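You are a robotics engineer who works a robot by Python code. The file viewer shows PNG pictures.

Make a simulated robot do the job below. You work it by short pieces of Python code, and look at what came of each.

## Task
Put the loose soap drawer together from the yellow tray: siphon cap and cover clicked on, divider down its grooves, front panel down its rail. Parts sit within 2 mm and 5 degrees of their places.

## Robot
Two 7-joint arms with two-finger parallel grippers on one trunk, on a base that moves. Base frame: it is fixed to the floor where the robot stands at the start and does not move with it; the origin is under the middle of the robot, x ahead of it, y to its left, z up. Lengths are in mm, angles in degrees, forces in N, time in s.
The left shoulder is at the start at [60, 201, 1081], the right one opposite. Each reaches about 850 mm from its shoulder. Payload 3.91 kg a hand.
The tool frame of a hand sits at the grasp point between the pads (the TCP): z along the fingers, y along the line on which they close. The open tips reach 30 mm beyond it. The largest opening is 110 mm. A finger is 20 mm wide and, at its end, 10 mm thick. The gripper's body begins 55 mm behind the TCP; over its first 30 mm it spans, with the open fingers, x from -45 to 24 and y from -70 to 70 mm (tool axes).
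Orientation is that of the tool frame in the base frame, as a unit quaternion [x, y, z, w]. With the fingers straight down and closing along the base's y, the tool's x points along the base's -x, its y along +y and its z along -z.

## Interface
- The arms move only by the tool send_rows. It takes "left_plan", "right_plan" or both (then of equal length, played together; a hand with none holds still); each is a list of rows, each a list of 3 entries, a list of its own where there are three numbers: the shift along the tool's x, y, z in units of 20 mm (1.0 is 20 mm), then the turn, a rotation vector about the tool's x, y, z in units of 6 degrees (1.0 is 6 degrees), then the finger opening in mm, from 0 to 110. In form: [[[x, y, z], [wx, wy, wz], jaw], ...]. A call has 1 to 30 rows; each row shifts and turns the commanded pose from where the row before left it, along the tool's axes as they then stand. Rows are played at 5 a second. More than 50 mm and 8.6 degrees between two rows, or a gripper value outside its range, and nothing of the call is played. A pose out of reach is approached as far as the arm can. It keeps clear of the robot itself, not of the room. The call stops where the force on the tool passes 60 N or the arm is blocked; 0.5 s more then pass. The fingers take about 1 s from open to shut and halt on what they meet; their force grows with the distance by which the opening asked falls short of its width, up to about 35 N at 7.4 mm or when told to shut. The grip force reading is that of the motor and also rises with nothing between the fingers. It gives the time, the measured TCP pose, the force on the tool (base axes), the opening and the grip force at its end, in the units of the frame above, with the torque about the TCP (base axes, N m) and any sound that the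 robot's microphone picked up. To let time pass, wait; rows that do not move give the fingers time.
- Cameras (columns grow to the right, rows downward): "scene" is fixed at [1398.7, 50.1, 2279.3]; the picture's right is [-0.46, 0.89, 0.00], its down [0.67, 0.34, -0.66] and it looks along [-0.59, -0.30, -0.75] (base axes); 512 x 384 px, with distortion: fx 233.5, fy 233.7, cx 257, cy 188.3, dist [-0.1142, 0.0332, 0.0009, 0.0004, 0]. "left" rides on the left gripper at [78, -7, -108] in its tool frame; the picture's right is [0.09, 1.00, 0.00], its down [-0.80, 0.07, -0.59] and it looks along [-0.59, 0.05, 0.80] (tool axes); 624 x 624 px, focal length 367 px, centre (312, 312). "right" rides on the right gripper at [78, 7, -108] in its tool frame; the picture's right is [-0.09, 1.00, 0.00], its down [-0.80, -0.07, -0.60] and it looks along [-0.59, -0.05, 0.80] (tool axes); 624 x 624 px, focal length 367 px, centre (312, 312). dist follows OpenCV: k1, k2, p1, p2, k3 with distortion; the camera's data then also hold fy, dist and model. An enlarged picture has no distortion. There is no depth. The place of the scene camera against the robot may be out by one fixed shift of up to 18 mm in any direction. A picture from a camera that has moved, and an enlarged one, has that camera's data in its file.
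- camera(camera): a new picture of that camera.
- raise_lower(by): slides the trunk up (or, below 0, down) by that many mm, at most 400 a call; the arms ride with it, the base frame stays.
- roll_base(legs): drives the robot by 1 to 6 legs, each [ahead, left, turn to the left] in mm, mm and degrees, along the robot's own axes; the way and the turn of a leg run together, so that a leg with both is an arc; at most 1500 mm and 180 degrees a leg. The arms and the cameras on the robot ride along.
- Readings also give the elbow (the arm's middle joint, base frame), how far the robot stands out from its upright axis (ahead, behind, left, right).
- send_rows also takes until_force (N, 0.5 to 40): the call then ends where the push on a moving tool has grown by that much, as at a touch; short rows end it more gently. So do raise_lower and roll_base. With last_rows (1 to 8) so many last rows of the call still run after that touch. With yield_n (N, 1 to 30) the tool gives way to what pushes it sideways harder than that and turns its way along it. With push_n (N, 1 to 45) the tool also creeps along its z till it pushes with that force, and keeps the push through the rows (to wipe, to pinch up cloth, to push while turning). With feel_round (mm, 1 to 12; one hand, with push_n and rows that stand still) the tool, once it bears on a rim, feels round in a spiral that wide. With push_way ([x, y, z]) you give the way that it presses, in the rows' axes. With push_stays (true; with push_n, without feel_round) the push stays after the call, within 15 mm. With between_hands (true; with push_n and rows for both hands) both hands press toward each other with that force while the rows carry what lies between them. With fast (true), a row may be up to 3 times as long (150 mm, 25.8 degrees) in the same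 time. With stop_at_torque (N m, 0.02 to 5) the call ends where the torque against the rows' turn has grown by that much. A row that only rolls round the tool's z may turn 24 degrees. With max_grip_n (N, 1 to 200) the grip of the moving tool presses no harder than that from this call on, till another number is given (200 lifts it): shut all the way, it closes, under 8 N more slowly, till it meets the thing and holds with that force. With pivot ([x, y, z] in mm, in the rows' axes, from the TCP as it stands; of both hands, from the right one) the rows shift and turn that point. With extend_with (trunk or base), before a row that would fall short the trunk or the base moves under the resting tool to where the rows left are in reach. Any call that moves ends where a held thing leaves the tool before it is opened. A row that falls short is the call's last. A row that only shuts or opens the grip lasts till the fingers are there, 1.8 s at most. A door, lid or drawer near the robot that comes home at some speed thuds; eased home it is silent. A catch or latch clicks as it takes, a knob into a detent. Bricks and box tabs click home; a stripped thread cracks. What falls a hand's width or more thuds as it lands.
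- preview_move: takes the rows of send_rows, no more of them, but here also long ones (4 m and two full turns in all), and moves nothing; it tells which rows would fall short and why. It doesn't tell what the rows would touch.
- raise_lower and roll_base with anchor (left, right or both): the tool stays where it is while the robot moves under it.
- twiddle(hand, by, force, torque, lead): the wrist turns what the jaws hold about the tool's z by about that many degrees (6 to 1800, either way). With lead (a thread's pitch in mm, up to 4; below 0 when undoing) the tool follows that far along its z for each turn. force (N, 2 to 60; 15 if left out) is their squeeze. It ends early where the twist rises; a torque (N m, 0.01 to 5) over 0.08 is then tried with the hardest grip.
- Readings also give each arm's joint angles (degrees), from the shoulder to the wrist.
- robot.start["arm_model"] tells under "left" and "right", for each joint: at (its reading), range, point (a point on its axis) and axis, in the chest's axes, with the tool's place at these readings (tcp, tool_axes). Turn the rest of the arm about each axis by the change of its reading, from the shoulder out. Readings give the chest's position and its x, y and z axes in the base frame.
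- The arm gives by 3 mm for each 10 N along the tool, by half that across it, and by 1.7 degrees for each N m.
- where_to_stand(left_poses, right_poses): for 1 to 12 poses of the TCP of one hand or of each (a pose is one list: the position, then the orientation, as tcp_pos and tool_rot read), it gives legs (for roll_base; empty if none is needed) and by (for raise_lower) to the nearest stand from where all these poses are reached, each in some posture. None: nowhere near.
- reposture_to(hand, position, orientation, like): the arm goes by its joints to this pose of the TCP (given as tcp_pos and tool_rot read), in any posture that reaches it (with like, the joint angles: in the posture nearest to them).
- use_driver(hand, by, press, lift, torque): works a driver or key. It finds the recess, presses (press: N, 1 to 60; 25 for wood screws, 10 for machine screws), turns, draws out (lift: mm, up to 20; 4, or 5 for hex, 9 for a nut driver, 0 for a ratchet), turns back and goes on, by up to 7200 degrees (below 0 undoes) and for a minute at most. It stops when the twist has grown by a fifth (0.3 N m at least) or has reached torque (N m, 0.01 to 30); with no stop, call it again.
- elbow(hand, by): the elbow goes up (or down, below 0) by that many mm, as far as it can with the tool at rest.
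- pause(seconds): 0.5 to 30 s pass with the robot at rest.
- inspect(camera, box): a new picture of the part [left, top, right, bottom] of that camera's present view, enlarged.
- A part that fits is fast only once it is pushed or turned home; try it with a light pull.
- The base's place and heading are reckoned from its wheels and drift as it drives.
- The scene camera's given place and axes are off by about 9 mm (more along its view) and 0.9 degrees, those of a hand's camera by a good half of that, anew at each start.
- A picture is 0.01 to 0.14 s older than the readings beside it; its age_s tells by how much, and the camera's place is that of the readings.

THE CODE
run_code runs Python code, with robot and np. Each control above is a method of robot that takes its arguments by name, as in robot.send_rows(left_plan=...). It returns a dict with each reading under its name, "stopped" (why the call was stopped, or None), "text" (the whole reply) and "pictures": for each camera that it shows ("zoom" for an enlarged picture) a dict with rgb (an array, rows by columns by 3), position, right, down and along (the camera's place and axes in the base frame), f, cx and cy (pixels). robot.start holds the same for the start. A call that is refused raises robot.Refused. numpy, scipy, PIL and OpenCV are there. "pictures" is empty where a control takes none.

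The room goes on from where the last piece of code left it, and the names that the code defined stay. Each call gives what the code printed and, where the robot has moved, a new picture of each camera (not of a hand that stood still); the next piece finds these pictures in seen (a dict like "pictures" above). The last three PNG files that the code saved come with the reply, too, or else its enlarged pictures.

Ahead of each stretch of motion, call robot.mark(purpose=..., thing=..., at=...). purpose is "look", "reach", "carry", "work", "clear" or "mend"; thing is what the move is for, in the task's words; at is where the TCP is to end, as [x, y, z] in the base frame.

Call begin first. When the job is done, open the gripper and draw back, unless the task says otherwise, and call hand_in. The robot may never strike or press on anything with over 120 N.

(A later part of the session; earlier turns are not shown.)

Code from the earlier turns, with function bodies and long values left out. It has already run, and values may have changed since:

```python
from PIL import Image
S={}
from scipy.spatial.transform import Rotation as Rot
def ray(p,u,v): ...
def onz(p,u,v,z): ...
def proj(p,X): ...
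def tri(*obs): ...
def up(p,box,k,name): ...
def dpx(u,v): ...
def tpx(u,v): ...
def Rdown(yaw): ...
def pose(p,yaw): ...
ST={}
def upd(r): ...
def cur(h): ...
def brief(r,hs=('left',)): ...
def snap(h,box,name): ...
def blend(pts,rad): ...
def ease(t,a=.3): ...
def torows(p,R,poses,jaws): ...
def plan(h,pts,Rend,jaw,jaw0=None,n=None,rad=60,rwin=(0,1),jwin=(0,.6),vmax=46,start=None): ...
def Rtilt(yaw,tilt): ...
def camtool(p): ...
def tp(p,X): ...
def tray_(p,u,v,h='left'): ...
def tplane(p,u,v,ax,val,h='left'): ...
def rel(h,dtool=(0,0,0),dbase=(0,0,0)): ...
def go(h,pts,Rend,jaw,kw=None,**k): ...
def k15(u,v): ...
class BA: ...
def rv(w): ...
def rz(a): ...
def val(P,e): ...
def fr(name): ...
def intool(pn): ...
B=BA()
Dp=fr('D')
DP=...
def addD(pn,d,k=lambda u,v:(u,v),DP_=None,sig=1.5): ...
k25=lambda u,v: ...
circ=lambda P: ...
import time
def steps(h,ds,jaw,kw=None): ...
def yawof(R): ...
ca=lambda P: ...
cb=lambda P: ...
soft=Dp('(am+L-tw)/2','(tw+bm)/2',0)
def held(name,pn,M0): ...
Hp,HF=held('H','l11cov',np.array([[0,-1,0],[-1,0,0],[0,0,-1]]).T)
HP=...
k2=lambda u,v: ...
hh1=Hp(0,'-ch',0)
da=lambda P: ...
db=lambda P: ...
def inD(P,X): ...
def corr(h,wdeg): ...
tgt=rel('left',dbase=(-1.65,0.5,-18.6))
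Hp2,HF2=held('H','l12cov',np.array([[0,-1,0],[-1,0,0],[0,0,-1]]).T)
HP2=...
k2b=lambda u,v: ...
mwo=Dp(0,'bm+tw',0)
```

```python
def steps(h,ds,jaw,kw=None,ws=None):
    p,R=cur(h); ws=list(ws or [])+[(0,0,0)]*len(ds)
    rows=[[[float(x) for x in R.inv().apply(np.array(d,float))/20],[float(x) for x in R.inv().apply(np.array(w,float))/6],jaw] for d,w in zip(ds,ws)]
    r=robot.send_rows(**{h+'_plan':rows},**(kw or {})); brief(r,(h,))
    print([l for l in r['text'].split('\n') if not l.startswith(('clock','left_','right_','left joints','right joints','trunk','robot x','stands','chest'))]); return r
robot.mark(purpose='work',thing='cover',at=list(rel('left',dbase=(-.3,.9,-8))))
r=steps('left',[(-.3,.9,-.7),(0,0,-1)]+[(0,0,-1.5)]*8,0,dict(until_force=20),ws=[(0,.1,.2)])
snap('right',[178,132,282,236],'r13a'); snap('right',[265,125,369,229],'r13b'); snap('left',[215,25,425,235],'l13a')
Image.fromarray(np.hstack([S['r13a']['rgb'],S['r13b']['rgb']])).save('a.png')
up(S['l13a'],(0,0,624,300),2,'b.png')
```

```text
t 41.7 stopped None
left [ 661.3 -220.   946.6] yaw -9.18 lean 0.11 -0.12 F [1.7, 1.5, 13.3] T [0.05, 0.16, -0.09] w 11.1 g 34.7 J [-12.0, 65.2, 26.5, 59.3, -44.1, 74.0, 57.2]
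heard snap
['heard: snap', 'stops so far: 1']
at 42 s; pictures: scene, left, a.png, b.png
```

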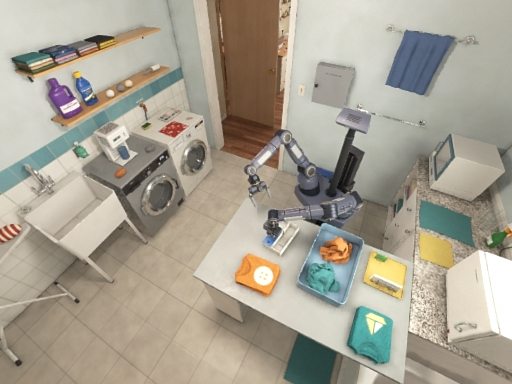

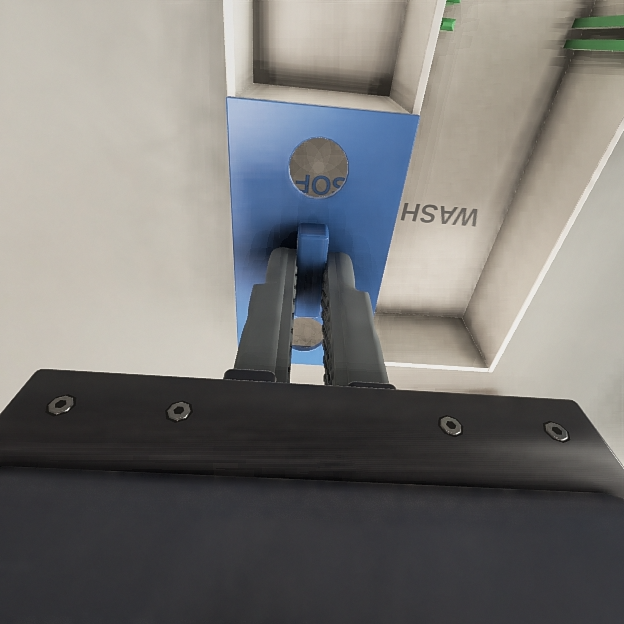

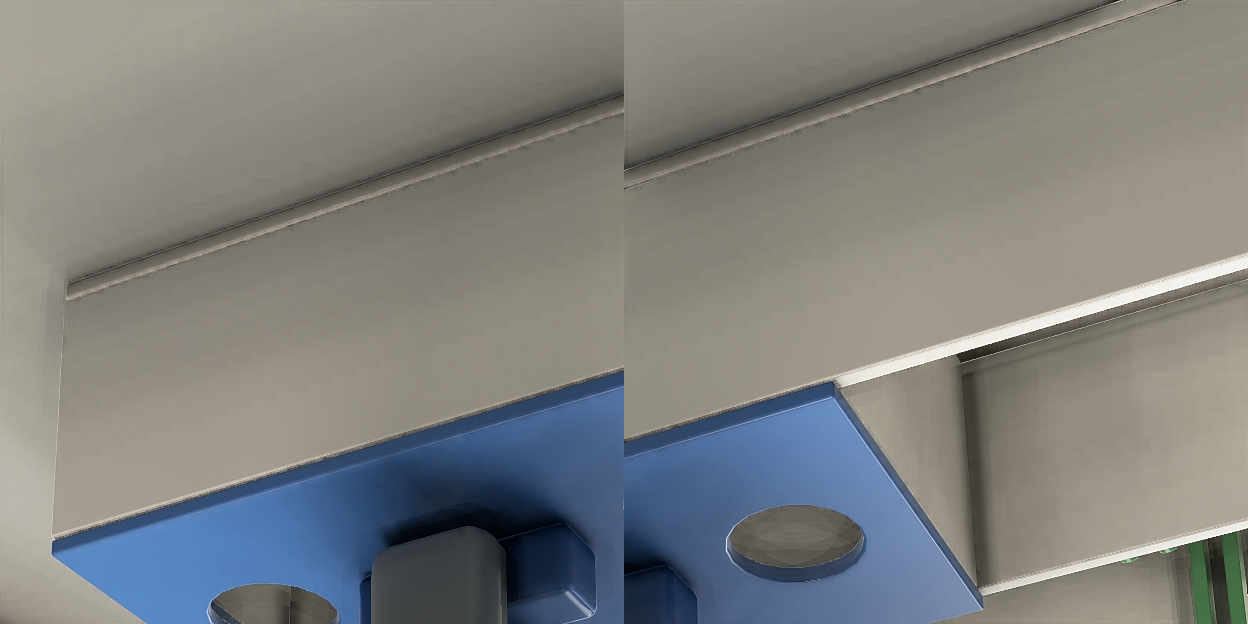

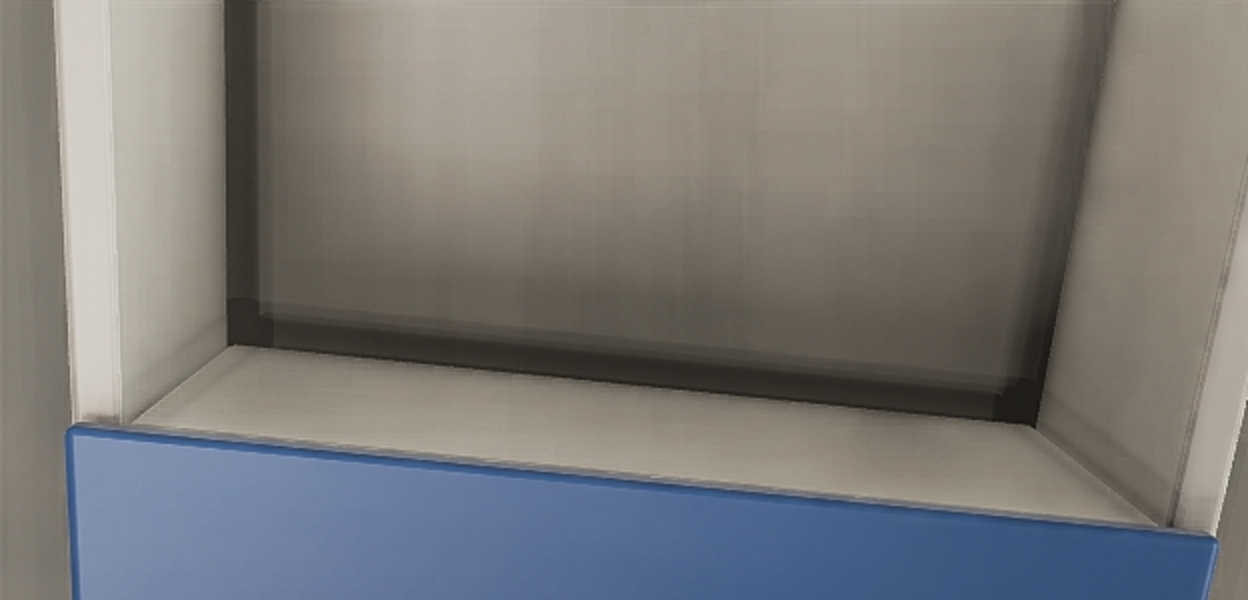

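```python
def fr6(name):
    def F(P): return np.array([P[name+'x'],P[name+'y'],P[name+'z']]), rz(P[name+'yaw'])@rv([P[name+'rx'],P[name+'ry'],0])
    def mk(a,b,z):
        cs=[compile(str(e),'','eval') for e in (a,b,z)]
        def f(P):
            o,M=F(P); return o+M@np.array([eval(c,{},P) for c in cs])
        return f
    return mk,F
for n,v in dict(Vx=476,Vy=470,Vz=917,Vyaw=-2,vt=2,vw=35,vz=-52).items(): B.par(n,v)
B.par('Vrx',0,.2);B.par('Vry',0,3)
Vp,VF=fr6('V')
def vdict(Vp): return {sa+sb+sz:Vp(sa+'vt',sb+'vw',0 if sz=='t' else 'vz') for sa in '+-' for sb in '+-' for sz in 'tb'}
VP=vdict(Vp)
addD('l2div',{'--t':(7,339),'+-t':(16,358),'-+t':(476,320),'++t':(479,339),'-+b':(581,226),'++b':(584,241),'--b':(204,241)},DP_=VP)
addD('l8div',{'++t':(236,607),'-+t':(254,608),'++b':(113,506),'+-b':(263,18)},DP_=VP)
addD('l9div',{'++b':(355,445),'++t':(521,580),'-+t':(540,580)},DP_=VP)
addD('l1',{'--t':(42,184),'++t':(237,134)},DP_=VP)
for n,v in dict(Qx=630,Qy=520,Qz=930,Qyaw=-2,qt=14,qw=86,qr=45,q1=-40,q2=-55).items(): B.par(n,v)
B.par('Qrx',0,.2);B.par('Qry',0,3)
Qp,QF=fr6('Q')   # origin: top of the outer face, middle
def qdict(Qp): return {'-u':Qp(0,'-qr','q1'),'-l':Qp(0,'-qr','q2'),'+u':Qp(0,'qr','q1'),'+l':Qp(0,'qr','q2'),'f-':Qp(0,'-qw',0),'f+':Qp(0,'qw',0),'b-':Qp('qt','-qw',0),'b+':Qp('qt','qw',0)}
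QP=qdict(Qp)
addD('l1pan',{'-l':(136,304),'-u':(140,329),'+l':(416,237),'+u':(429,260)},DP_=QP)
addD('l1pan',{'f-':(19,416),'f+':(609,281),'b-':(31,454),'b+':(609,321)},DP_=QP,sig=3)
addD('l8pan',{'-u':(223,149),'-l':(246,143),'+l':(283,415),'+u':(267,439)},DP_=QP)
addD('l9pan',{'-u':(119,190),'-l':(163,175),'+l':(238,515),'+u':(217,553)},DP_=QP)
B.add('l8pan',[(51,5),(207,575)],lambda P:(QP['b-'](P),QF(P)[1][:,1]),'line',sig=3,tag='ptop')
B.solve(); B.show([n for n in B.P if n[0] in 'VvQq'])
a8=B.pic('l8div');a2=B.pic('l2div')
print('tab',tri((a8,380,470),(a2,272,335)),tri((a8,328,468),(a2,296,394)),tri((a8,414,240),(a2,131,398)),tri((a8,479,240),(a2,103,341)))
g=B.pic('l11all'); print('groove',[inD(B.P,onz(g,u,v,910)-DP['FR'](B.P)) for u,v in [(606,28),(590,62),(340,33)]],[inD(B.P,onz(g,u,v,865.4)-DP['FR'](B.P)) for u,v in [(503,34),(492,62)]])
```

```text
rms 0.5336224252946459
   r2a sBL [200. 418.] [-4.6  0. ]
   r5 sBL [239. 367.] [-3.4  0.6]
   l11cov s [436. 505.] [5.4]
Vx 475.17±0.37, Vy 470.24±0.38, Vz 916.99±0.60, Vyaw -2.10±0.16, vt 1.39±0.07, vw 34.58±0.12, vz -50.96±0.32, Vrx -0.08±0.14, Vry -2.94±0.19, Qx 628.84±1.02, Qy 519.81±0.48, Qz 934.34±2.10, Qyaw -2.03±0.20, qt 12.94±0.86, qw 84.87±0.71, qr 45.08±0.23, q1 -36.73±1.73, q2 -53.69±2.08, Qrx 0.00±0.19, Qry 1.22±1.11
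tab (array([471.08, 482.44, 927.93]), [0.3, 0.3]) (array([478.94, 482.57, 929.45]), [0.1, 0.1]) (array([478.24, 458.39, 928.27]), [0.1, 0.1]) (array([470.2 , 457.99, 927.1 ]), [0.0, 0.0])
groove [array([ 86.51, 135.08,  -0.46]), array([ 93.32, 134.85,  -0.46]), array([93.11, 69.79, -0.46])] [array([ 86.33, 132.08, -45.06]), array([ 93.45, 131.77, -45.06])]
at 42 s; pictures: none, as the robot has not moved
```

```python
robot.mark(purpose='clear',thing='cover',at=list(rel('left',dbase=(0,0,4))))
r=robot.send_rows(left_plan=[[[0,0,-4/20],[0,0,0],0],[[0,0,0],[0,0,0],24]]); brief(r)
p,R=cur('left')
if ST['left_grip_width']>20:
    tgt=np.array([478,470.2,992.])
    rows=plan('left',[p+[0,0,100],[570,140,1050],[478,470.2,1050],tgt],Rdown(-92.1),32,jaw0=24,jwin=(.3,.7),rwin=(.15,.9),rad=[70,200,50])
    pv=robot.preview_move(left_plan=rows)['text']; print(len(rows),pv)
    if 'every row' in pv:
        robot.mark(purpose='reach',thing='divider',at=list(tgt))
        r=robot.send_rows(left_plan=rows); brief(r)
        snap('right',[175,140,335,300],'r14')
        snap('left',[215,130,415,330],'l14div')
```

```text
t 42.6 stopped None
left [ 658.9 -220.9  943.3] yaw -9.18 lean 0.11 -0.12 F [0.2, 0.5, -0.1] T [0.0, 0.0, -0.02] w 23.9 g 0.1 J [-12.0, 65.1, 26.4, 59.7, -44.0, 73.7, 57.4]
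24 every row is in reach
t 48.6 stopped None
left [481.4 471.1 993.3] yaw -92.27 lean 0.00 0.00 F [0.0, 0.8, -0.1] T [-0.03, 0.0, -0.01] w 32.7 g 0.1 J [60.7, 1.8, -12.1, 108.4, -7.0, 50.7, -139.6]
at 49 s; pictures: scene, left, 102_zoom.png, 103_zoom.png
```

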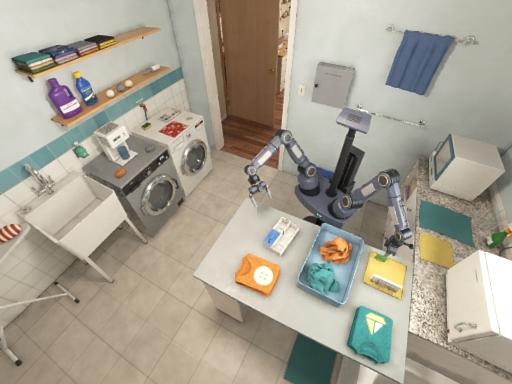

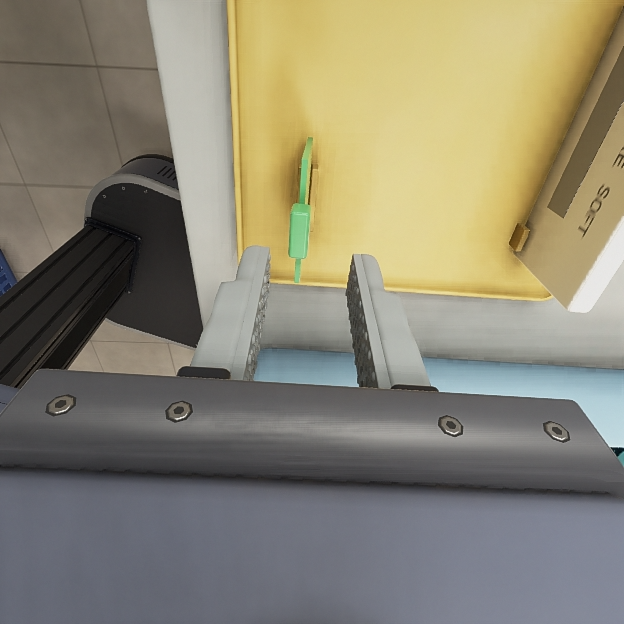

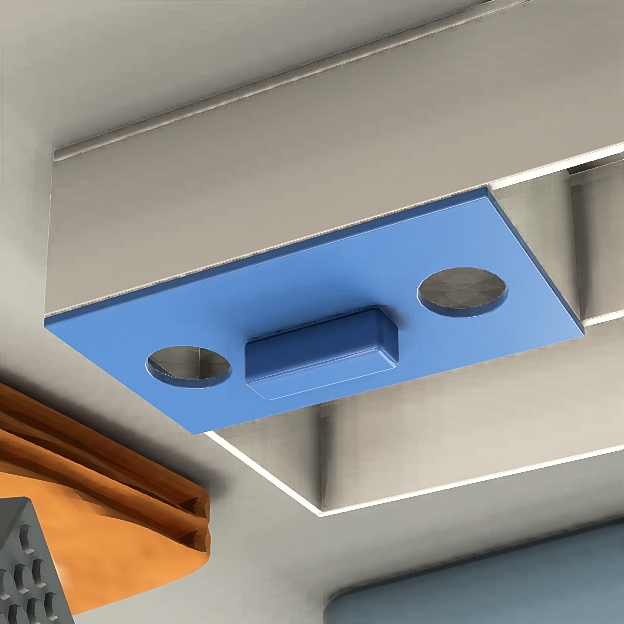

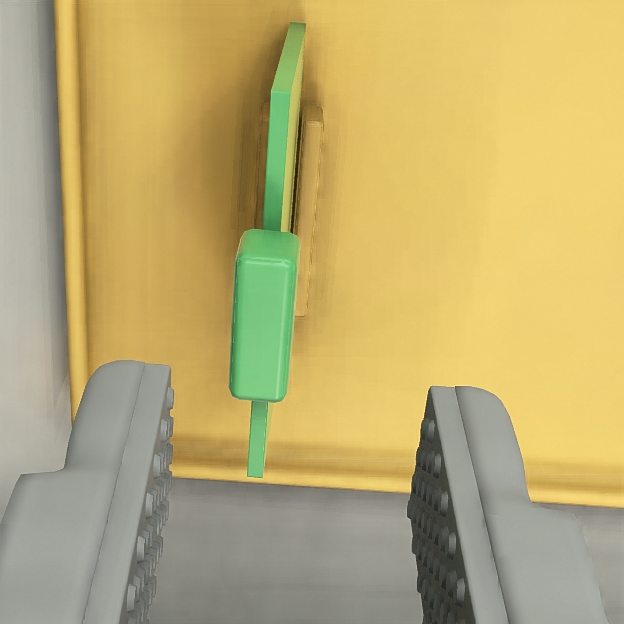

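```python
snap('left',[444,100,624,320],'l14pan')
addD('l14div',{'-+t':(271,91),'++t':(290,93),'--t':(247,476),'+-t':(262,477),'-+b':(290,22),'++b':(306,24)},DP_=VP)
B.solve(); B.show([n for n in B.P if n[0] in 'Vv'])
k=B.view('l14div'); print(B.tool(k)[0],cur('left')[0])
foot=Vp(0,0,'vz+3'); top=Vp(0,0,0)
d,sd=B.ev(lambda P:np.array([foot(P)[0],foot(P)[1],top(P)[2]+27])-P['T'][k][0]); print(d,sd)
yd=B.ev(lambda P:P['Vyaw']-90-yawof(P['T'][k][1])); print(yd, B.tool(k)[1][:,2]*57.3)
tgt=rel('left',dbase=d+[-.3,0,0])
robot.mark(purpose='reach',thing='divider',at=list(tgt))
r=go('left',[tgt+[0,0,25],tgt],corr('left',[0,0,yd[0][0]]),28,jaw0=32,n=5)
snap('left',[200,130,430,360],'l15div')
```

```text
rms 0.5290175437872859
   r2a sBL [200. 418.] [-4.6  0. ]
   r5 sBL [239. 367.] [-3.4  0.6]
   rfR finger [258. 112.] [-0.1  3.1]
   l11cov s [436. 505.] [5.5]
Vx 475.41±0.34, Vy 470.21±0.33, Vz 916.96±0.58, Vyaw -2.07±0.14, vt 1.41±0.06, vw 34.58±0.11, vz -50.94±0.31, Vrx -0.06±0.12, Vry -2.93±0.16
[480.58 471.03 993.51] [481.4 471.1 993.3]
[ -2.72  -0.96 -49.55] [0.24 0.32 0.7 ]
(array([0.24]), array([0.15])) [ -0.01   0.01 -57.3 ]
t 49.9 stopped None
left [476.  470.5 942.4] yaw -91.94 lean -0.16 -0.16 F [0.0, -0.1, 0.4] T [-0.04, -0.01, -0.01] w 27.7 g 0.0 J [61.9, 7.9, -13.1, 111.4, -5.3, 41.6, -141.1]
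5 rows ['stops so far: 1']
at 50 s; pictures: scene, left, 105_zoom.png, 107_zoom.png
```

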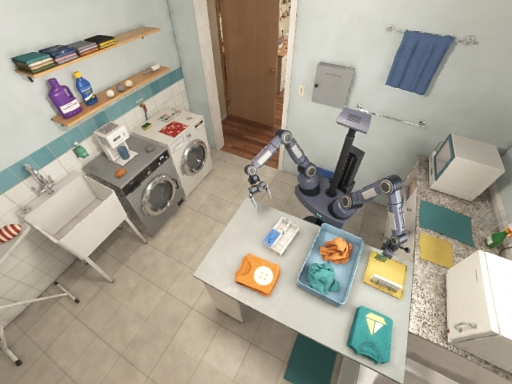

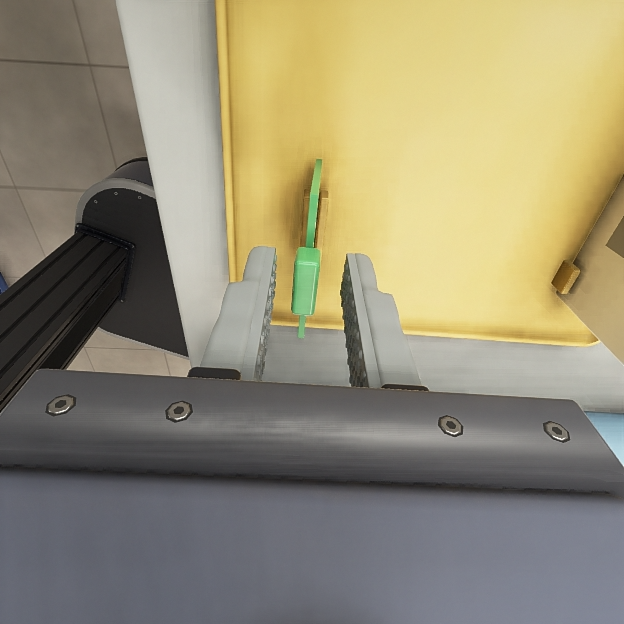

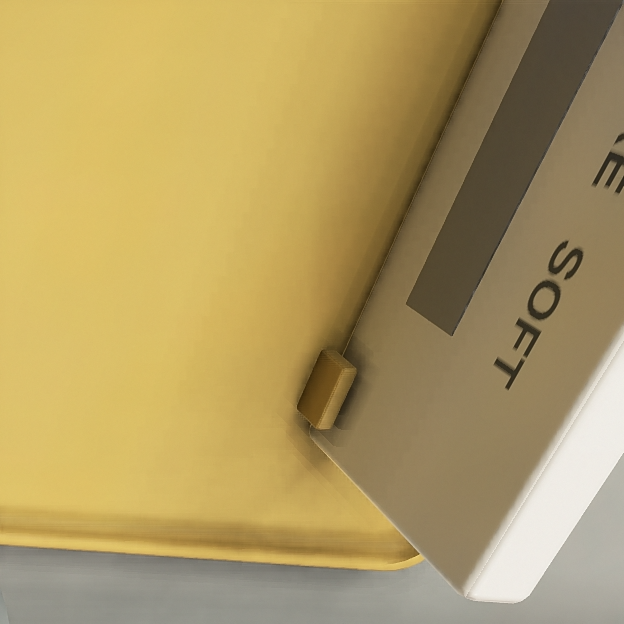

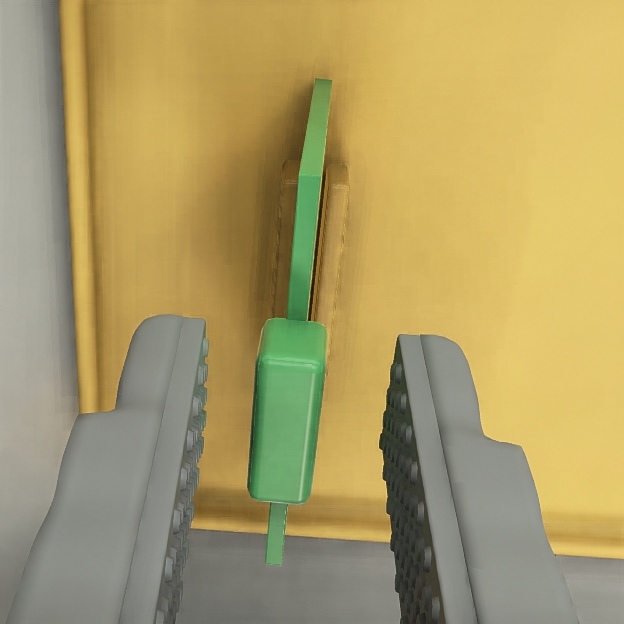

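```python
addD('l15div',{'-+t':(300,176),'++t':(321,177),'--t':(265,564),'+-t':(282,565),'-+b':(315,78),'++b':(332,80)},DP_=VP)
addD('l14pan',{'-l':(406,306),'-u':(453,336)},DP_=QP)
addD('l14pan',{'f-':(466,600),'b-':(521,604)},DP_=QP,sig=3)
B.solve(); B.show([n for n in B.P if n[0] in 'VvQq'])
k=B.view('l15div')
v,sd=B.ev(lambda P:P['T'][k][1].T@(foot(P)-P['T'][k][0])); print('foot in tool',v)
print('top in tool',B.ev(lambda P:P['T'][k][1].T@(top(P)-P['T'][k][0]))[0])
if abs(v[1])<2.5:
    robot.mark(purpose='reach',thing='divider',at=list(cur('left')[0]))
    r=robot.send_rows(left_plan=[[[0,0,0],[0,0,0],0]]); brief(r)
    snap('left',[200,130,430,360],'l16div')
```

```text
rms 0.5300522346730169
   r2a sBL [200. 418.] [-4.6  0. ]
   r5 sBL [239. 367.] [-3.4  0.6]
   l11cov s [436. 505.] [5.4]
   l1pan f- [ 19. 416.] [1.  3.4]
Vx 475.23±0.30, Vy 470.23±0.31, Vz 916.97±0.55, Vyaw -2.09±0.13, vt 1.43±0.05, vw 34.56±0.11, vz -50.95±0.31, Vrx -0.04±0.12, Vry -2.91±0.14, Qx 628.94±0.78, Qy 519.69±0.40, Qz 935.51±1.14, Qyaw -2.04±0.19, qt 12.20±0.56, qw 84.51±0.56, qr 45.00±0.21, q1 -37.32±0.91, q2 -54.23±1.17, Qrx -0.08±0.18, Qry 1.53±0.86
foot in tool [-0.38  1.33 73.93]
top in tool [-0.39 -1.2  26.05]
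t 50.7 stopped None
left [478.  470.9 943.8] yaw -91.94 lean 0.00 0.00 F [0.5, 0.9, 1.1] T [0.02, -0.04, 0.0] w 8.7 g 35.0 J [61.8, 7.9, -13.0, 111.4, -5.4, 41.6, -140.9]
at 51 s; pictures: scene, left, 110_zoom.png
```

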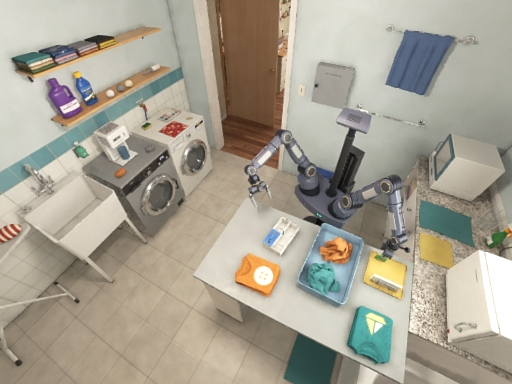

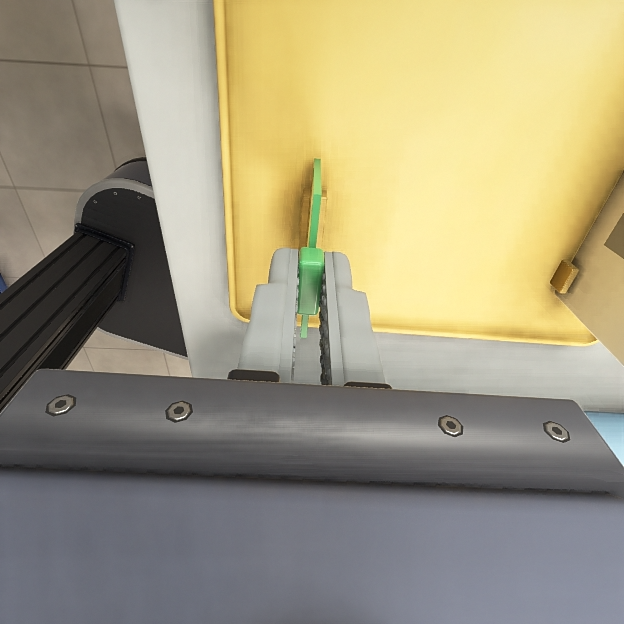

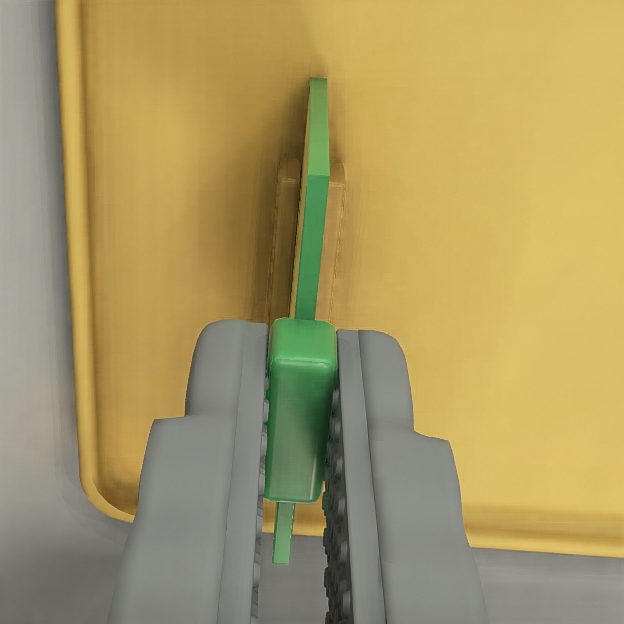

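```python
p,R=cur('left')
gc=Dp(89.9,'(bm+W)/2',0)(B.P); print(gc)
tgt=gc+[0,0,77+14]
rows=plan('left',[p+[0,0,125],[550,170,1070],[tgt[0],tgt[1],1068],tgt],Rdown(-99.2),0,rwin=(.25,.85),rad=[90,200,55])
pv=robot.preview_move(left_plan=rows)['text']; print(len(rows),pv)
robot.mark(purpose='carry',thing='divider',at=list(tgt))
r=robot.send_rows(left_plan=rows); brief(r)
snap('left',[230,100,400,270],'l17a')
snap('left',[60,50,624,400],'l17all')
snap('right',[315,180,425,290],'r17a')
```

```text
[ 582.77 -138.85  910.45]
22 every row is in reach
t 56.0 stopped None
left [ 581.8 -138.2 1000.5] yaw -98.92 lean 0.00 0.00 F [-0.4, -0.7, 0.4] T [0.02, -0.01, 0.02] w 8.7 g 34.6 J [-0.9, 47.4, 40.1, 88.7, -47.6, 73.0, -20.1]
at 56 s; pictures: scene, left, 114_zoom.png, 115_zoom.png, 116_zoom.png
```

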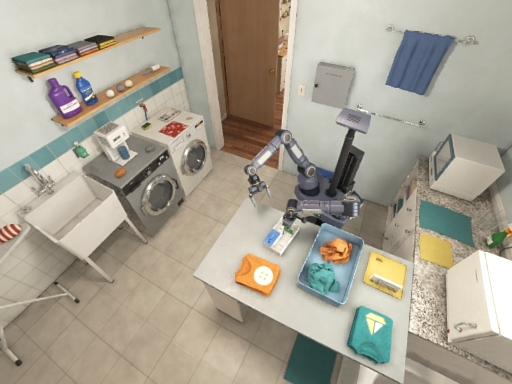

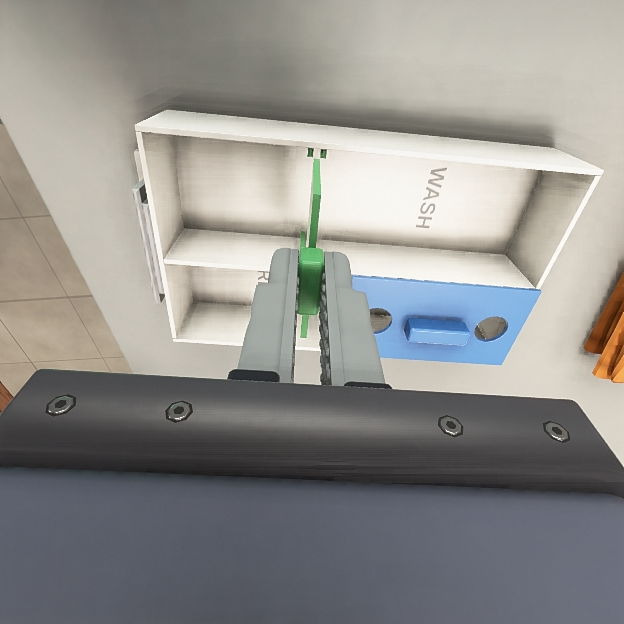

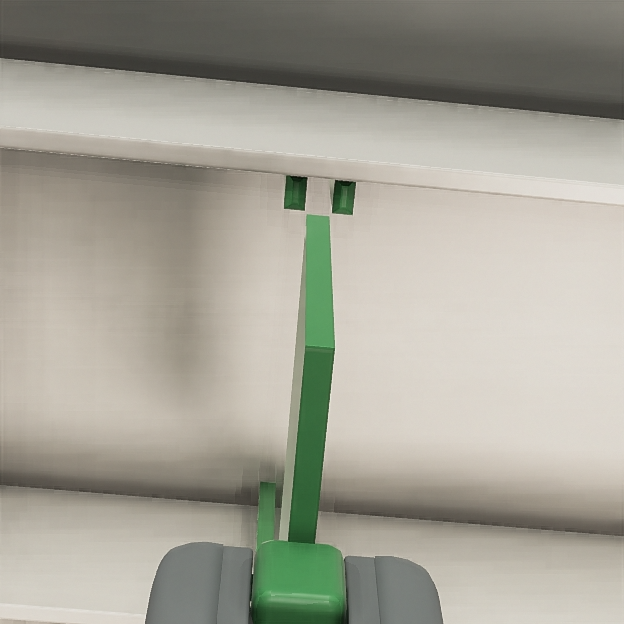

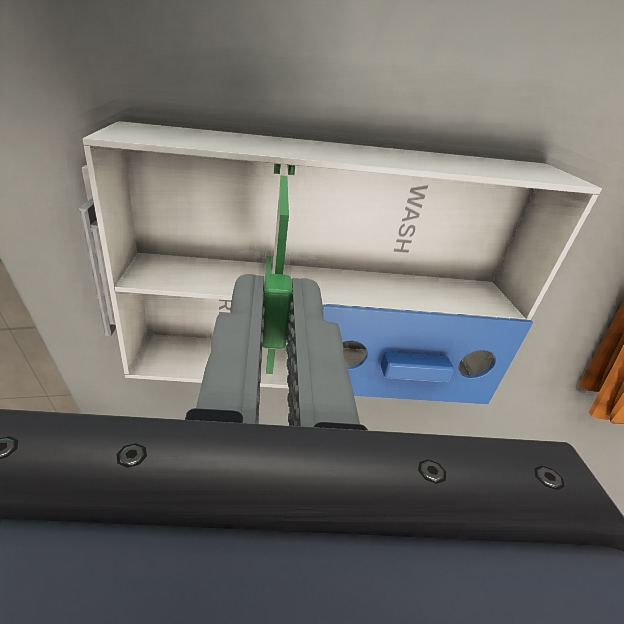

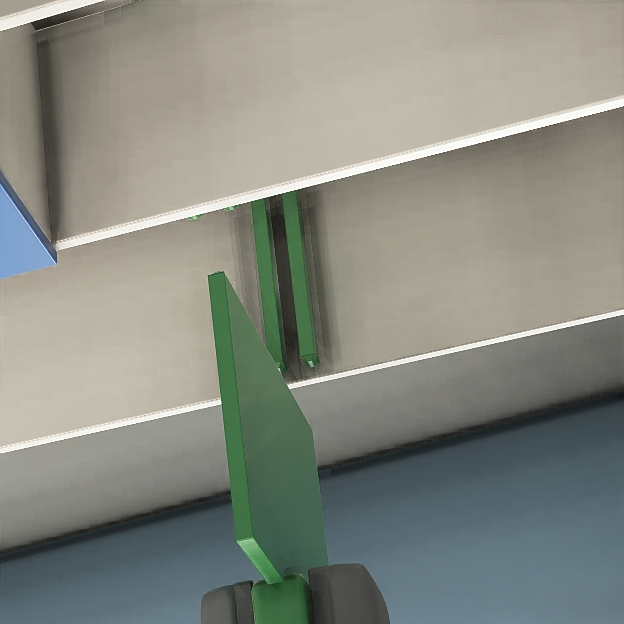

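```python
snap('left',[105,100,355,350],'l17b'); snap('left',[404,135,624,355],'l17c')
snap('right',[345,85,495,235],'r17b'); snap('right',[175,140,335,300],'r17c')
Image.fromarray(np.hstack([S['l17b']['rgb'],S['l17c']['rgb']])).save('a.png')
Image.fromarray(np.hstack([S['r17b']['rgb'],S['r17c']['rgb']])).save('b.png')
up(S['l17a'],(250,130,400,380),4,'c.png')
```

```text
at 56 s; pictures: a.png, b.png, c.png
```

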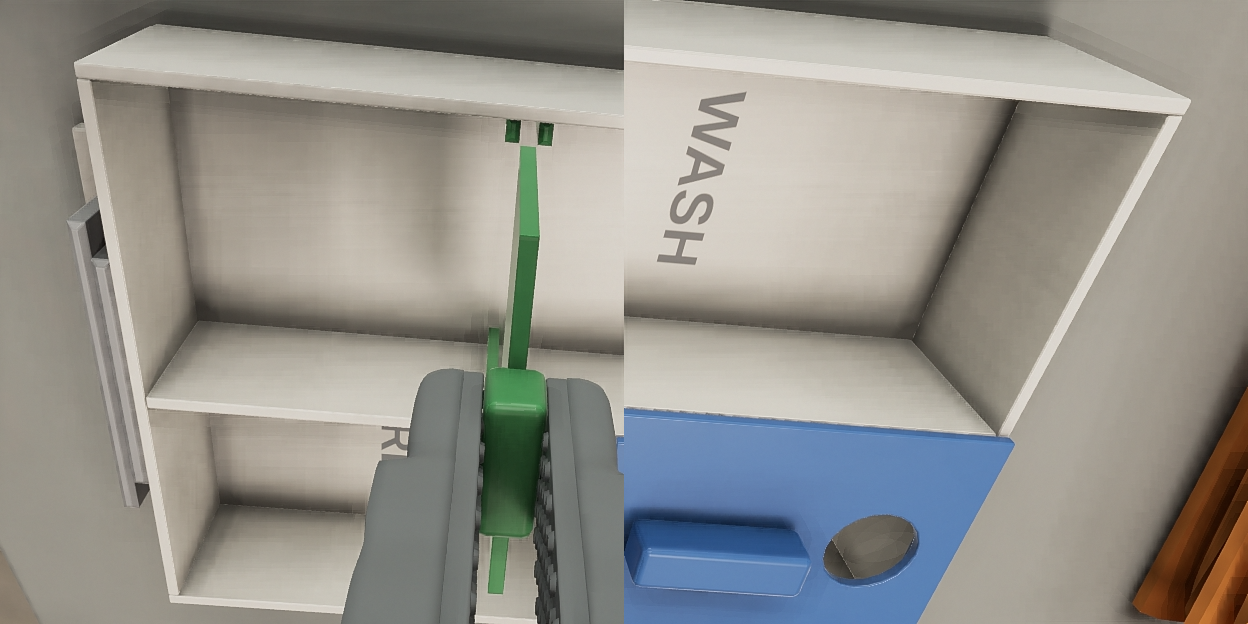

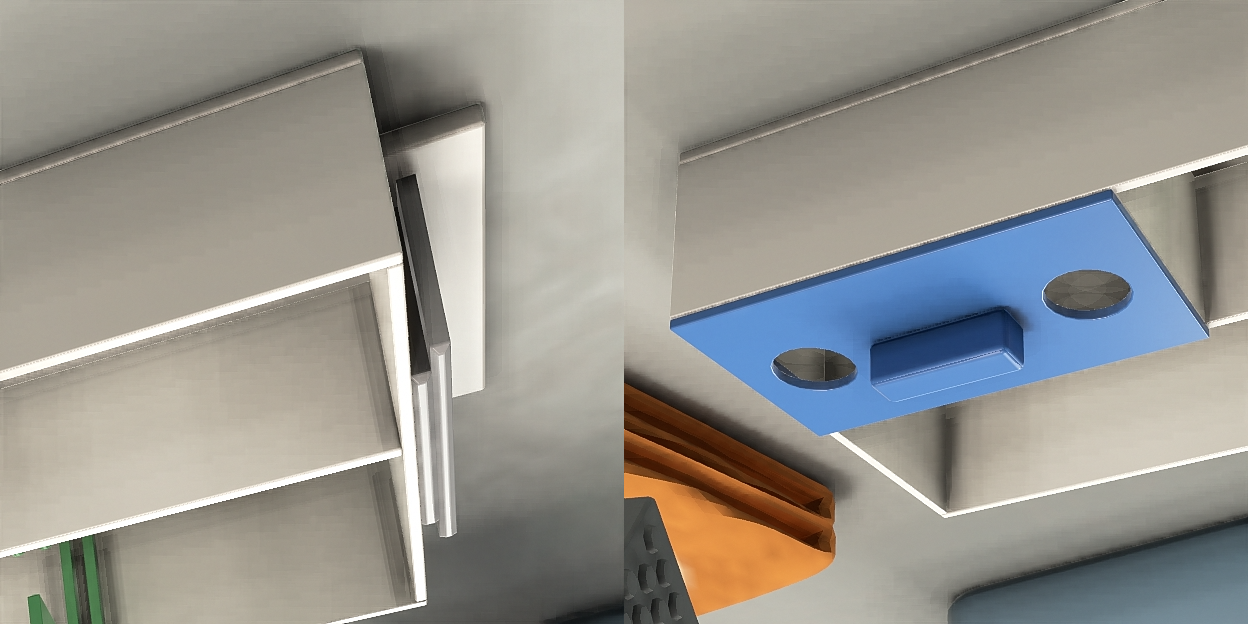

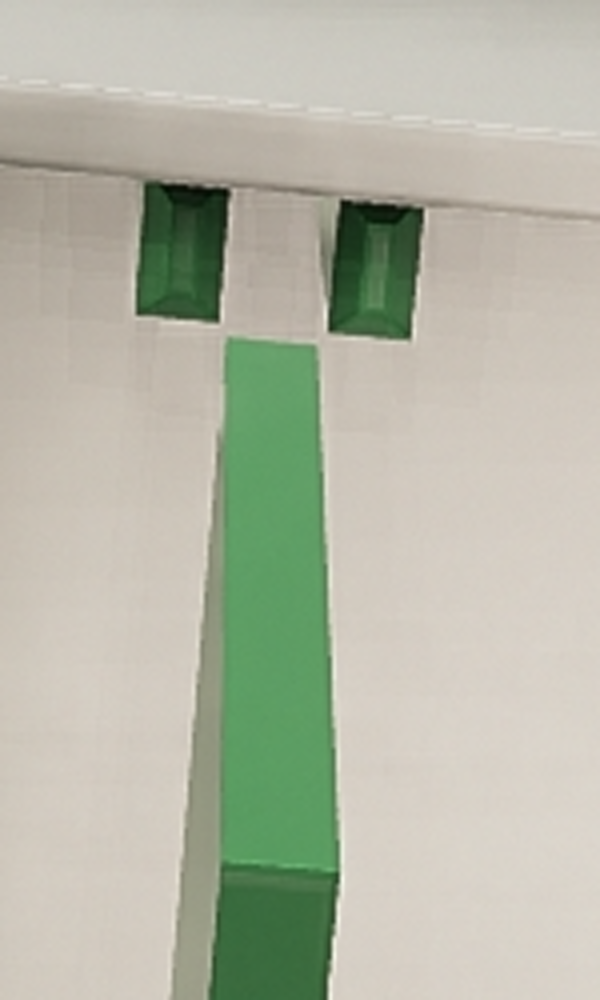

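```python
def newdrawer(name,old):
    for c in ('x','y','z','yaw'): B.par(name+c,B.P[old+c],{'z':.5}.get(c))
    E=fr(name)
    return E,dict(FR=E(0,0,0),FL=E(0,'W',0),BL=E('L','W',0),BR=E('L',0,0),FRb=E(0,0,'zb'),wBR=E('L-tw','bm+tw','zf'),wBL=E('L-tw','W-tw','zf'),wFR=E('tw','bm+tw','zf'),wFRt=E('tw','bm+tw',0),pFR=E('tw','tw','zf'),
      g1=E('ga-gg','W-tw-gd','gz'),g2=E('ga+gg','W-tw-gd','gz'),
      ro_p=E('ra0','W/2+rw','rz0'),ro_m=E('ra0','W/2-rw','rz0'),ri_m=E('ra1','W/2-rw','rz0'),ri_p=E('ra1','W/2+rw','rz0'),rb_om=E('ra0','W/2-rw','zl'),rb_im=E('ra1','W/2-rw','zl'))
for n,v in dict(ga=89.9,gg=1.8,gd=4,ra0=-10,ra1=-5.5,rw=40,rz0=-1.5,zl=-45).items(): B.par(n,v)
B.par('gz',-3.5,1.5)
Ep,EP=newdrawer('E','D')
for n,v in dict(Gx=-.4,Gy=0,Gz=26).items(): B.par(n,v)
for n in('Grx','Gry','Grz'): B.par(n,0,1.5)
MV=np.array([[0,1,0],[1,0,0],[0,0,-1]]).T
Gp,GF=held('G','l17a',MV); GP=vdict(Gp)
k4=lambda u,v:(250+(u+.5)/4-.5,130+(v+.5)/4-.5)
addD('l17a',{'-+b':(227,337),'++b':(318,345),'-+t':(221,862),'++t':(340,872)},k4,DP_=GP,sig=1)
addD('l17a',dict(g1=(219,323),g2=(328,331)),k4,DP_=EP,sig=1)
ea=lambda P:rz(P['Eyaw'])[:,0]
wi=Ep(90,'W-tw',0)
B.add('l17a',[k4(5,162),k4(595,219)],lambda P:(wi(P),ea(P)),'line',tag='wall in')
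addD('l17b',{'--t':(488,593),'+-t':(503,594)},DP_=GP)
addD('l17b',dict(FL=(74,63),FR=(170,602),wFR=(197,321),pFR=(219,504),wFRt=(147,398),ro_p=(67,222),ro_m=(126,506)),DP_=EP)
addD('l17c',dict(BL=(1191-624,100),wBR=(913-624,339)),DP_=EP)
addD('r17a',{'+-b':(208,275),'--b':(224,271),'+-t':(237,542),'--t':(252,538),'-+b':(312,430)},DP_=GP)
addD('r17b',dict(FR=(401,253),FL=(426,604),FRb=(361,47),ro_m=(449,342),ro_p=(457,534),ri_m=(429,347),rb_om=(415,174),rb_im=(396,180)),DP_=EP)
addD('r17c',dict(BL=(946-624,517)),DP_=EP)
t0=time.time();B.solve(); print(time.time()-t0); B.show([n for n in B.P if n[0] in 'DEGgrv' and '_' not in n]+['W','tw','bm','L','zl','zf'])
def inE(P,X,n='E'): return rz(P[n+'yaw']).T@X
seatV=Ep('ga','(bm+W)/2',0); gb=Gp(0,0,'vz')
print('groove - divider bottom (drawer axes)',B.ev(lambda P:inE(P,seatV(P)-gb(P))))
print('axes',B.ev(lambda P:57.3*np.array([inE(P,GF(P)[1][:,0])[1],*inE(P,GF(P)[1][:,2])[:2]])))
```

```text
rms 0.5208002098314974
   r2a sBL [200. 418.] [-4.6  0. ]
   r5 sBL [239. 367.] [-3.5  0.6]
   l11cov s [436. 505.] [5.5]
   l1pan f- [ 19. 416.] [1.  3.4]
29.24529242515564
rightt0 1.89±0.34, rightr0 0.10±0.08, rightt1 -3.53±0.28, rightr1 -0.64±0.08, rightt2 8.33±0.48, rightr2 0.19±0.07, Dx 477.97±0.37, Dy -224.27±0.36, Dz 910.35±0.43, Dyaw -9.18±0.08, vt 1.45±0.04, vw 34.57±0.09, vz -50.99±0.20, ga 89.76±0.25, gg 1.93±0.10, gd 5.09±0.39, ra0 -7.92±0.20, ra1 -4.10±0.25, rw 37.81±0.25, rz0 -1.06±0.29, gz -3.50±1.50, Ex 477.49±0.52, Ey -224.22±0.57, Ez 910.42±0.39, Eyaw -9.01±0.12, Gx -0.28±0.21, Gy -0.08±0.12, Gz 26.42±0.44, Grx -0.44±0.14, Gry -0.06±0.12, Grz -0.06±0.16, W 139.25±0.29, tw 2.95±0.06, bm 63.05±0.15, L 239.31±0.41, zl -43.66±0.42, zf -44.90±0.29
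groove - divider bottom (drawer axes) (array([  0.49,   0.98, -12.9 ]), array([0.17, 0.17, 0.26]))
axes (array([ 0.13, -0.41,  0.01]), array([0.16, 0.15, 0.14]))
at 56 s; pictures: none, as the robot has not moved
```

```python
RE=rz(B.P['Eyaw'])
tgt=rel('left',dbase=RE@np.array([1.04,.98,-10.7]))
robot.mark(purpose='carry',thing='divider',at=list(tgt))
r=go('left',[tgt],corr('left',RE@np.array([0,.41,-.1])),0,n=4)
snap('left',[230,100,400,270],'l18a')
snap('right',[315,180,425,290],'r18a')
snap('left',[90,100,340,350],'l18b'); snap('left',[404,135,624,355],'l18c');snap('right',[345,85,495,235],'r18b')
Image.fromarray(np.hstack([S['l18b']['rgb'],S['l18c']['rgb']])).save('a.png')
Image.fromarray(np.hstack([S['r18a']['rgb'],S['r18b']['rgb']])).save('b.png')
up(S['l18a'],(250,130,400,380),4,'c.png')
```

```text
t 57.2 stopped None
left [ 583.4 -137.1  990. ] yaw -98.92 lean 0.01 0.16 F [0.6, 0.0, 0.0] T [0.0, -0.02, 0.04] w 8.7 g 34.9 J [-0.6, 48.2, 39.5, 89.4, -48.3, 71.7, -19.9]
4 rows ['stops so far: 1']
at 57 s; pictures: scene, left, a.png, b.png, c.png
```

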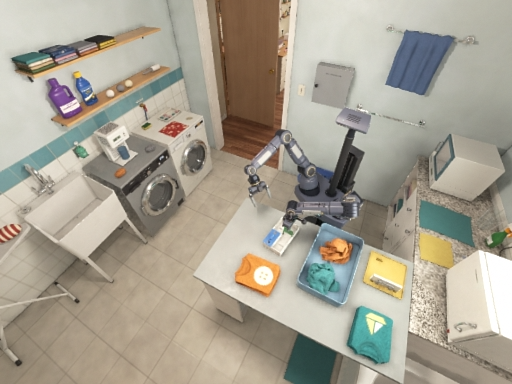

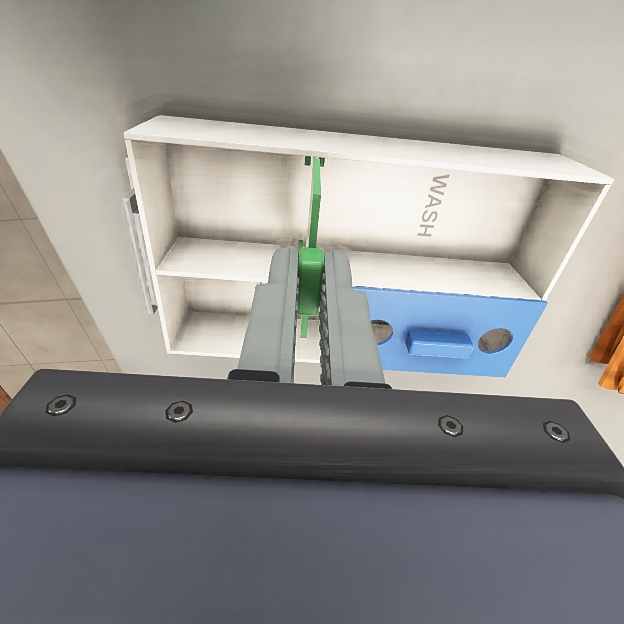

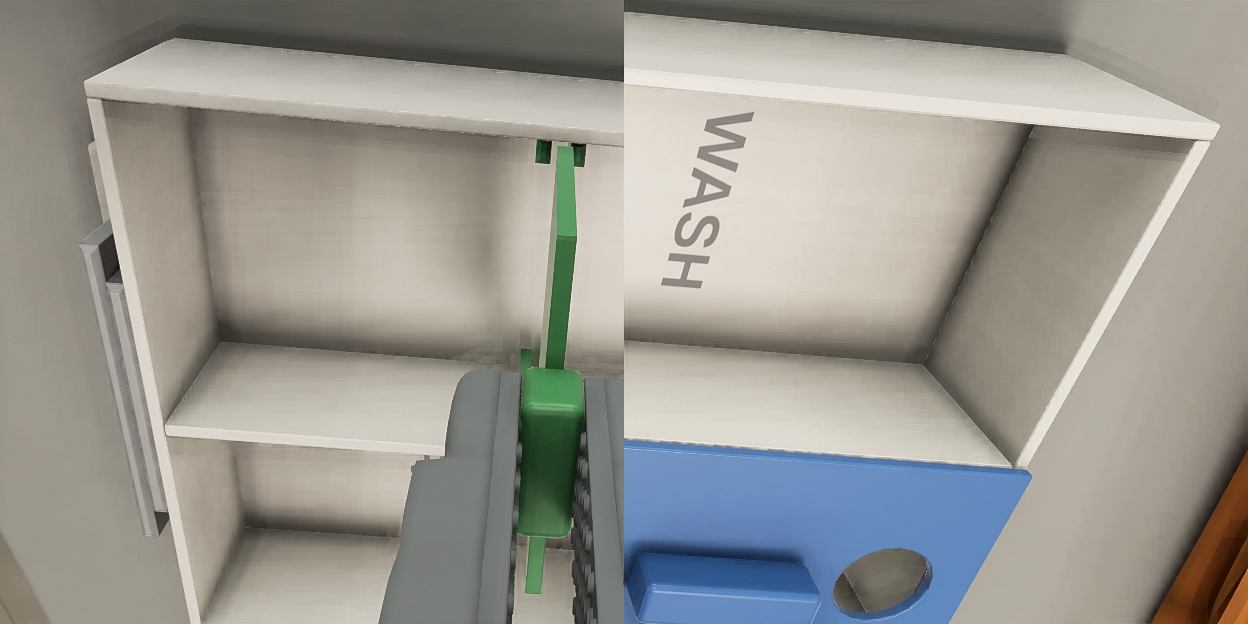

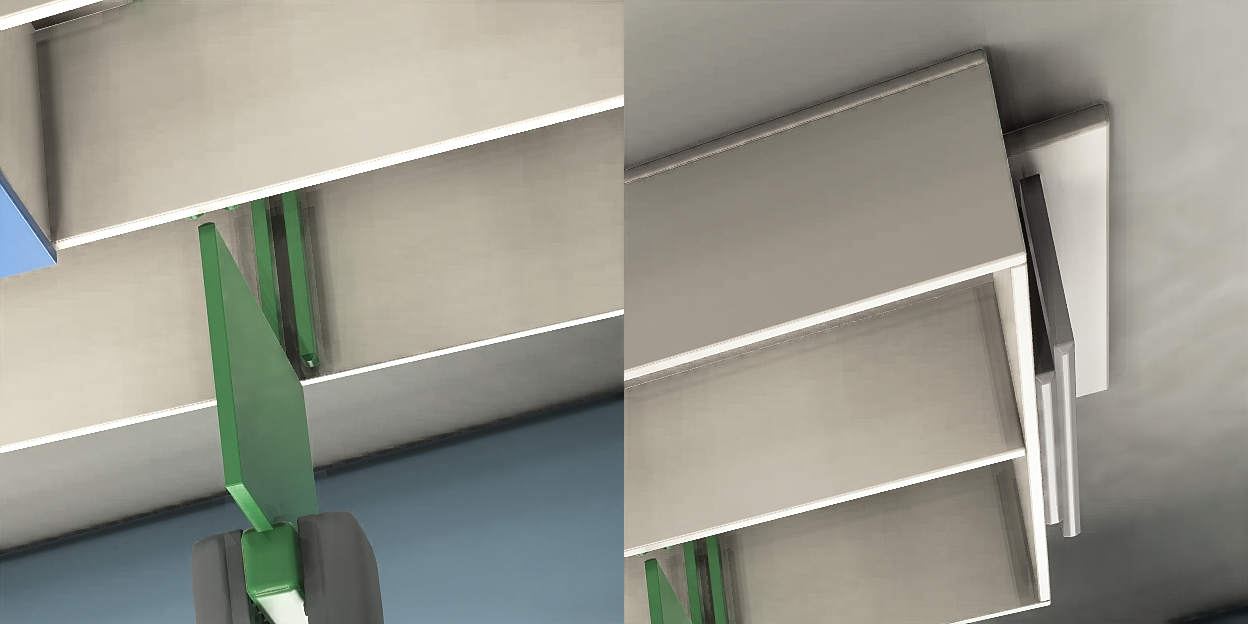

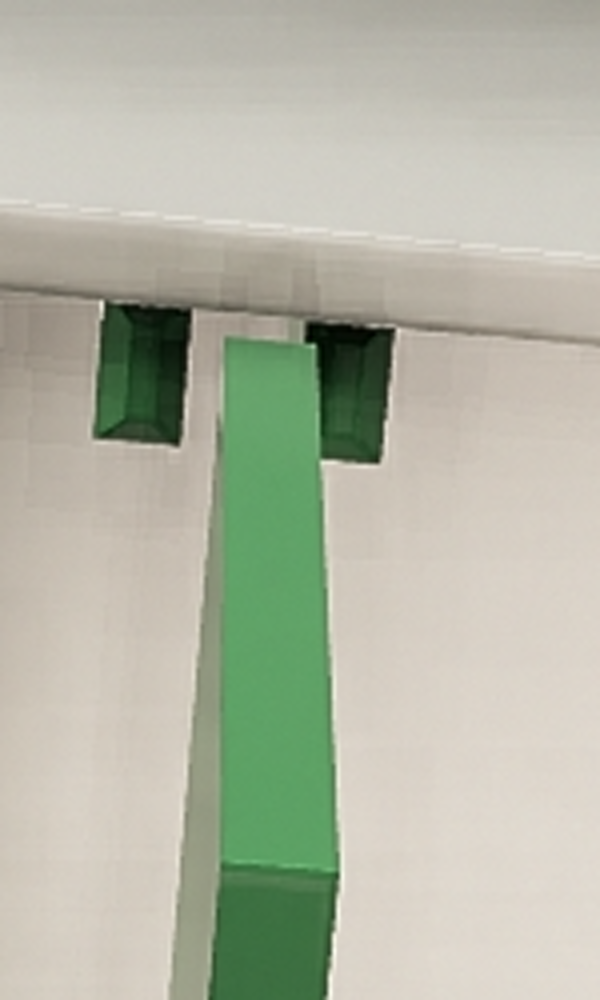

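```python
Gp2,GF2=held('G','l18a',MV); GP2=vdict(Gp2)
addD('l18a',dict(g1=(181,447)),k4,DP_=EP,sig=1)
B.add('l18a',[k4(5,286),k4(595,344)],lambda P:(wi(P),ea(P)),'line',tag='wall in')
addD('l18b',dict(FL=(84,80),wFR=(219,341),pFR=(245,528),wFRt=(166,424),ro_p=(79,244),ro_m=(145,535)),DP_=EP)
addD('l18c',dict(BL=(1220-624,125),wBR=(924-624,364)),DP_=EP)
addD('r18a',{'+-b':(199,227),'--b':(214,223),'+-t':(226,487),'--t':(241,484),'-+b':(302,384)},DP_=GP2)
addD('r18b',dict(FR=(1025-624,252),FL=(1050-624,604),FRb=(985-624,47)),DP_=EP)
ks=[B.view('l18a'),B.view('r18a')]
B.solve(verbose=3,free=lambda n:n[0] in 'EG' or any(n.startswith(k) for k in ks+[B.view('l17a'),B.view('r17a')]))
gb2=Gp2(0,0,'vz')
print('groove - divider bottom (drawer axes)',B.ev(lambda P:inE(P,seatV(P)-gb2(P))))
print('axes',B.ev(lambda P:57.3*np.array([inE(P,GF2(P)[1][:,0])[1],*inE(P,GF2(P)[1][:,2])[:2]])))
```

```text
rms 0.5280600435411907
   r2a sBL [200. 418.] [-4.6  0. ]
   r5 sBL [239. 367.] [-3.5  0.6]
   l11cov s [436. 505.] [5.5]
   l1pan f- [ 19. 416.] [1.  3.4]
groove - divider bottom (drawer axes) (array([-0.69, -0.41, -2.08]), array([0.13, 0.13, 0.19]))
axes (array([ 0.15, -0.38,  0.04]), array([0.13, 0.13, 0.13]))
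at 57 s; pictures: none, as the robot has not moved
```

```python
c=RE@np.array([-.65,-.35,-.3])
robot.mark(purpose='work',thing='divider',at=list(rel('left',dbase=c+[0,0,-46.7])))
r=steps('left',[c,(0,0,-1),(0,0,-1.5),(0,0,-2),(0,0,-2),(0,0,-3)]+[(0,0,-4.5)]*7+[(0,0,-3),(0,0,-2),(0,0,-2),(0,0,-1.5),(0,0,-1.5)],0,dict(until_force=12))
snap('left',[230,130,400,300],'l19a')
snap('right',[315,170,425,280],'r19a')
```

```text
t 61.0 stopped None
left [ 582.3 -138.2  940.9] yaw -99.49 lean -0.32 0.03 F [-0.3, 1.6, 10.5] T [0.17, 0.03, 0.06] w 8.7 g 35.0 J [0.3, 52.7, 37.4, 91.3, -52.3, 66.5, -18.0]
['stops so far: 1']
at 61 s; pictures: scene, left, 130_zoom.png, 131_zoom.png
```

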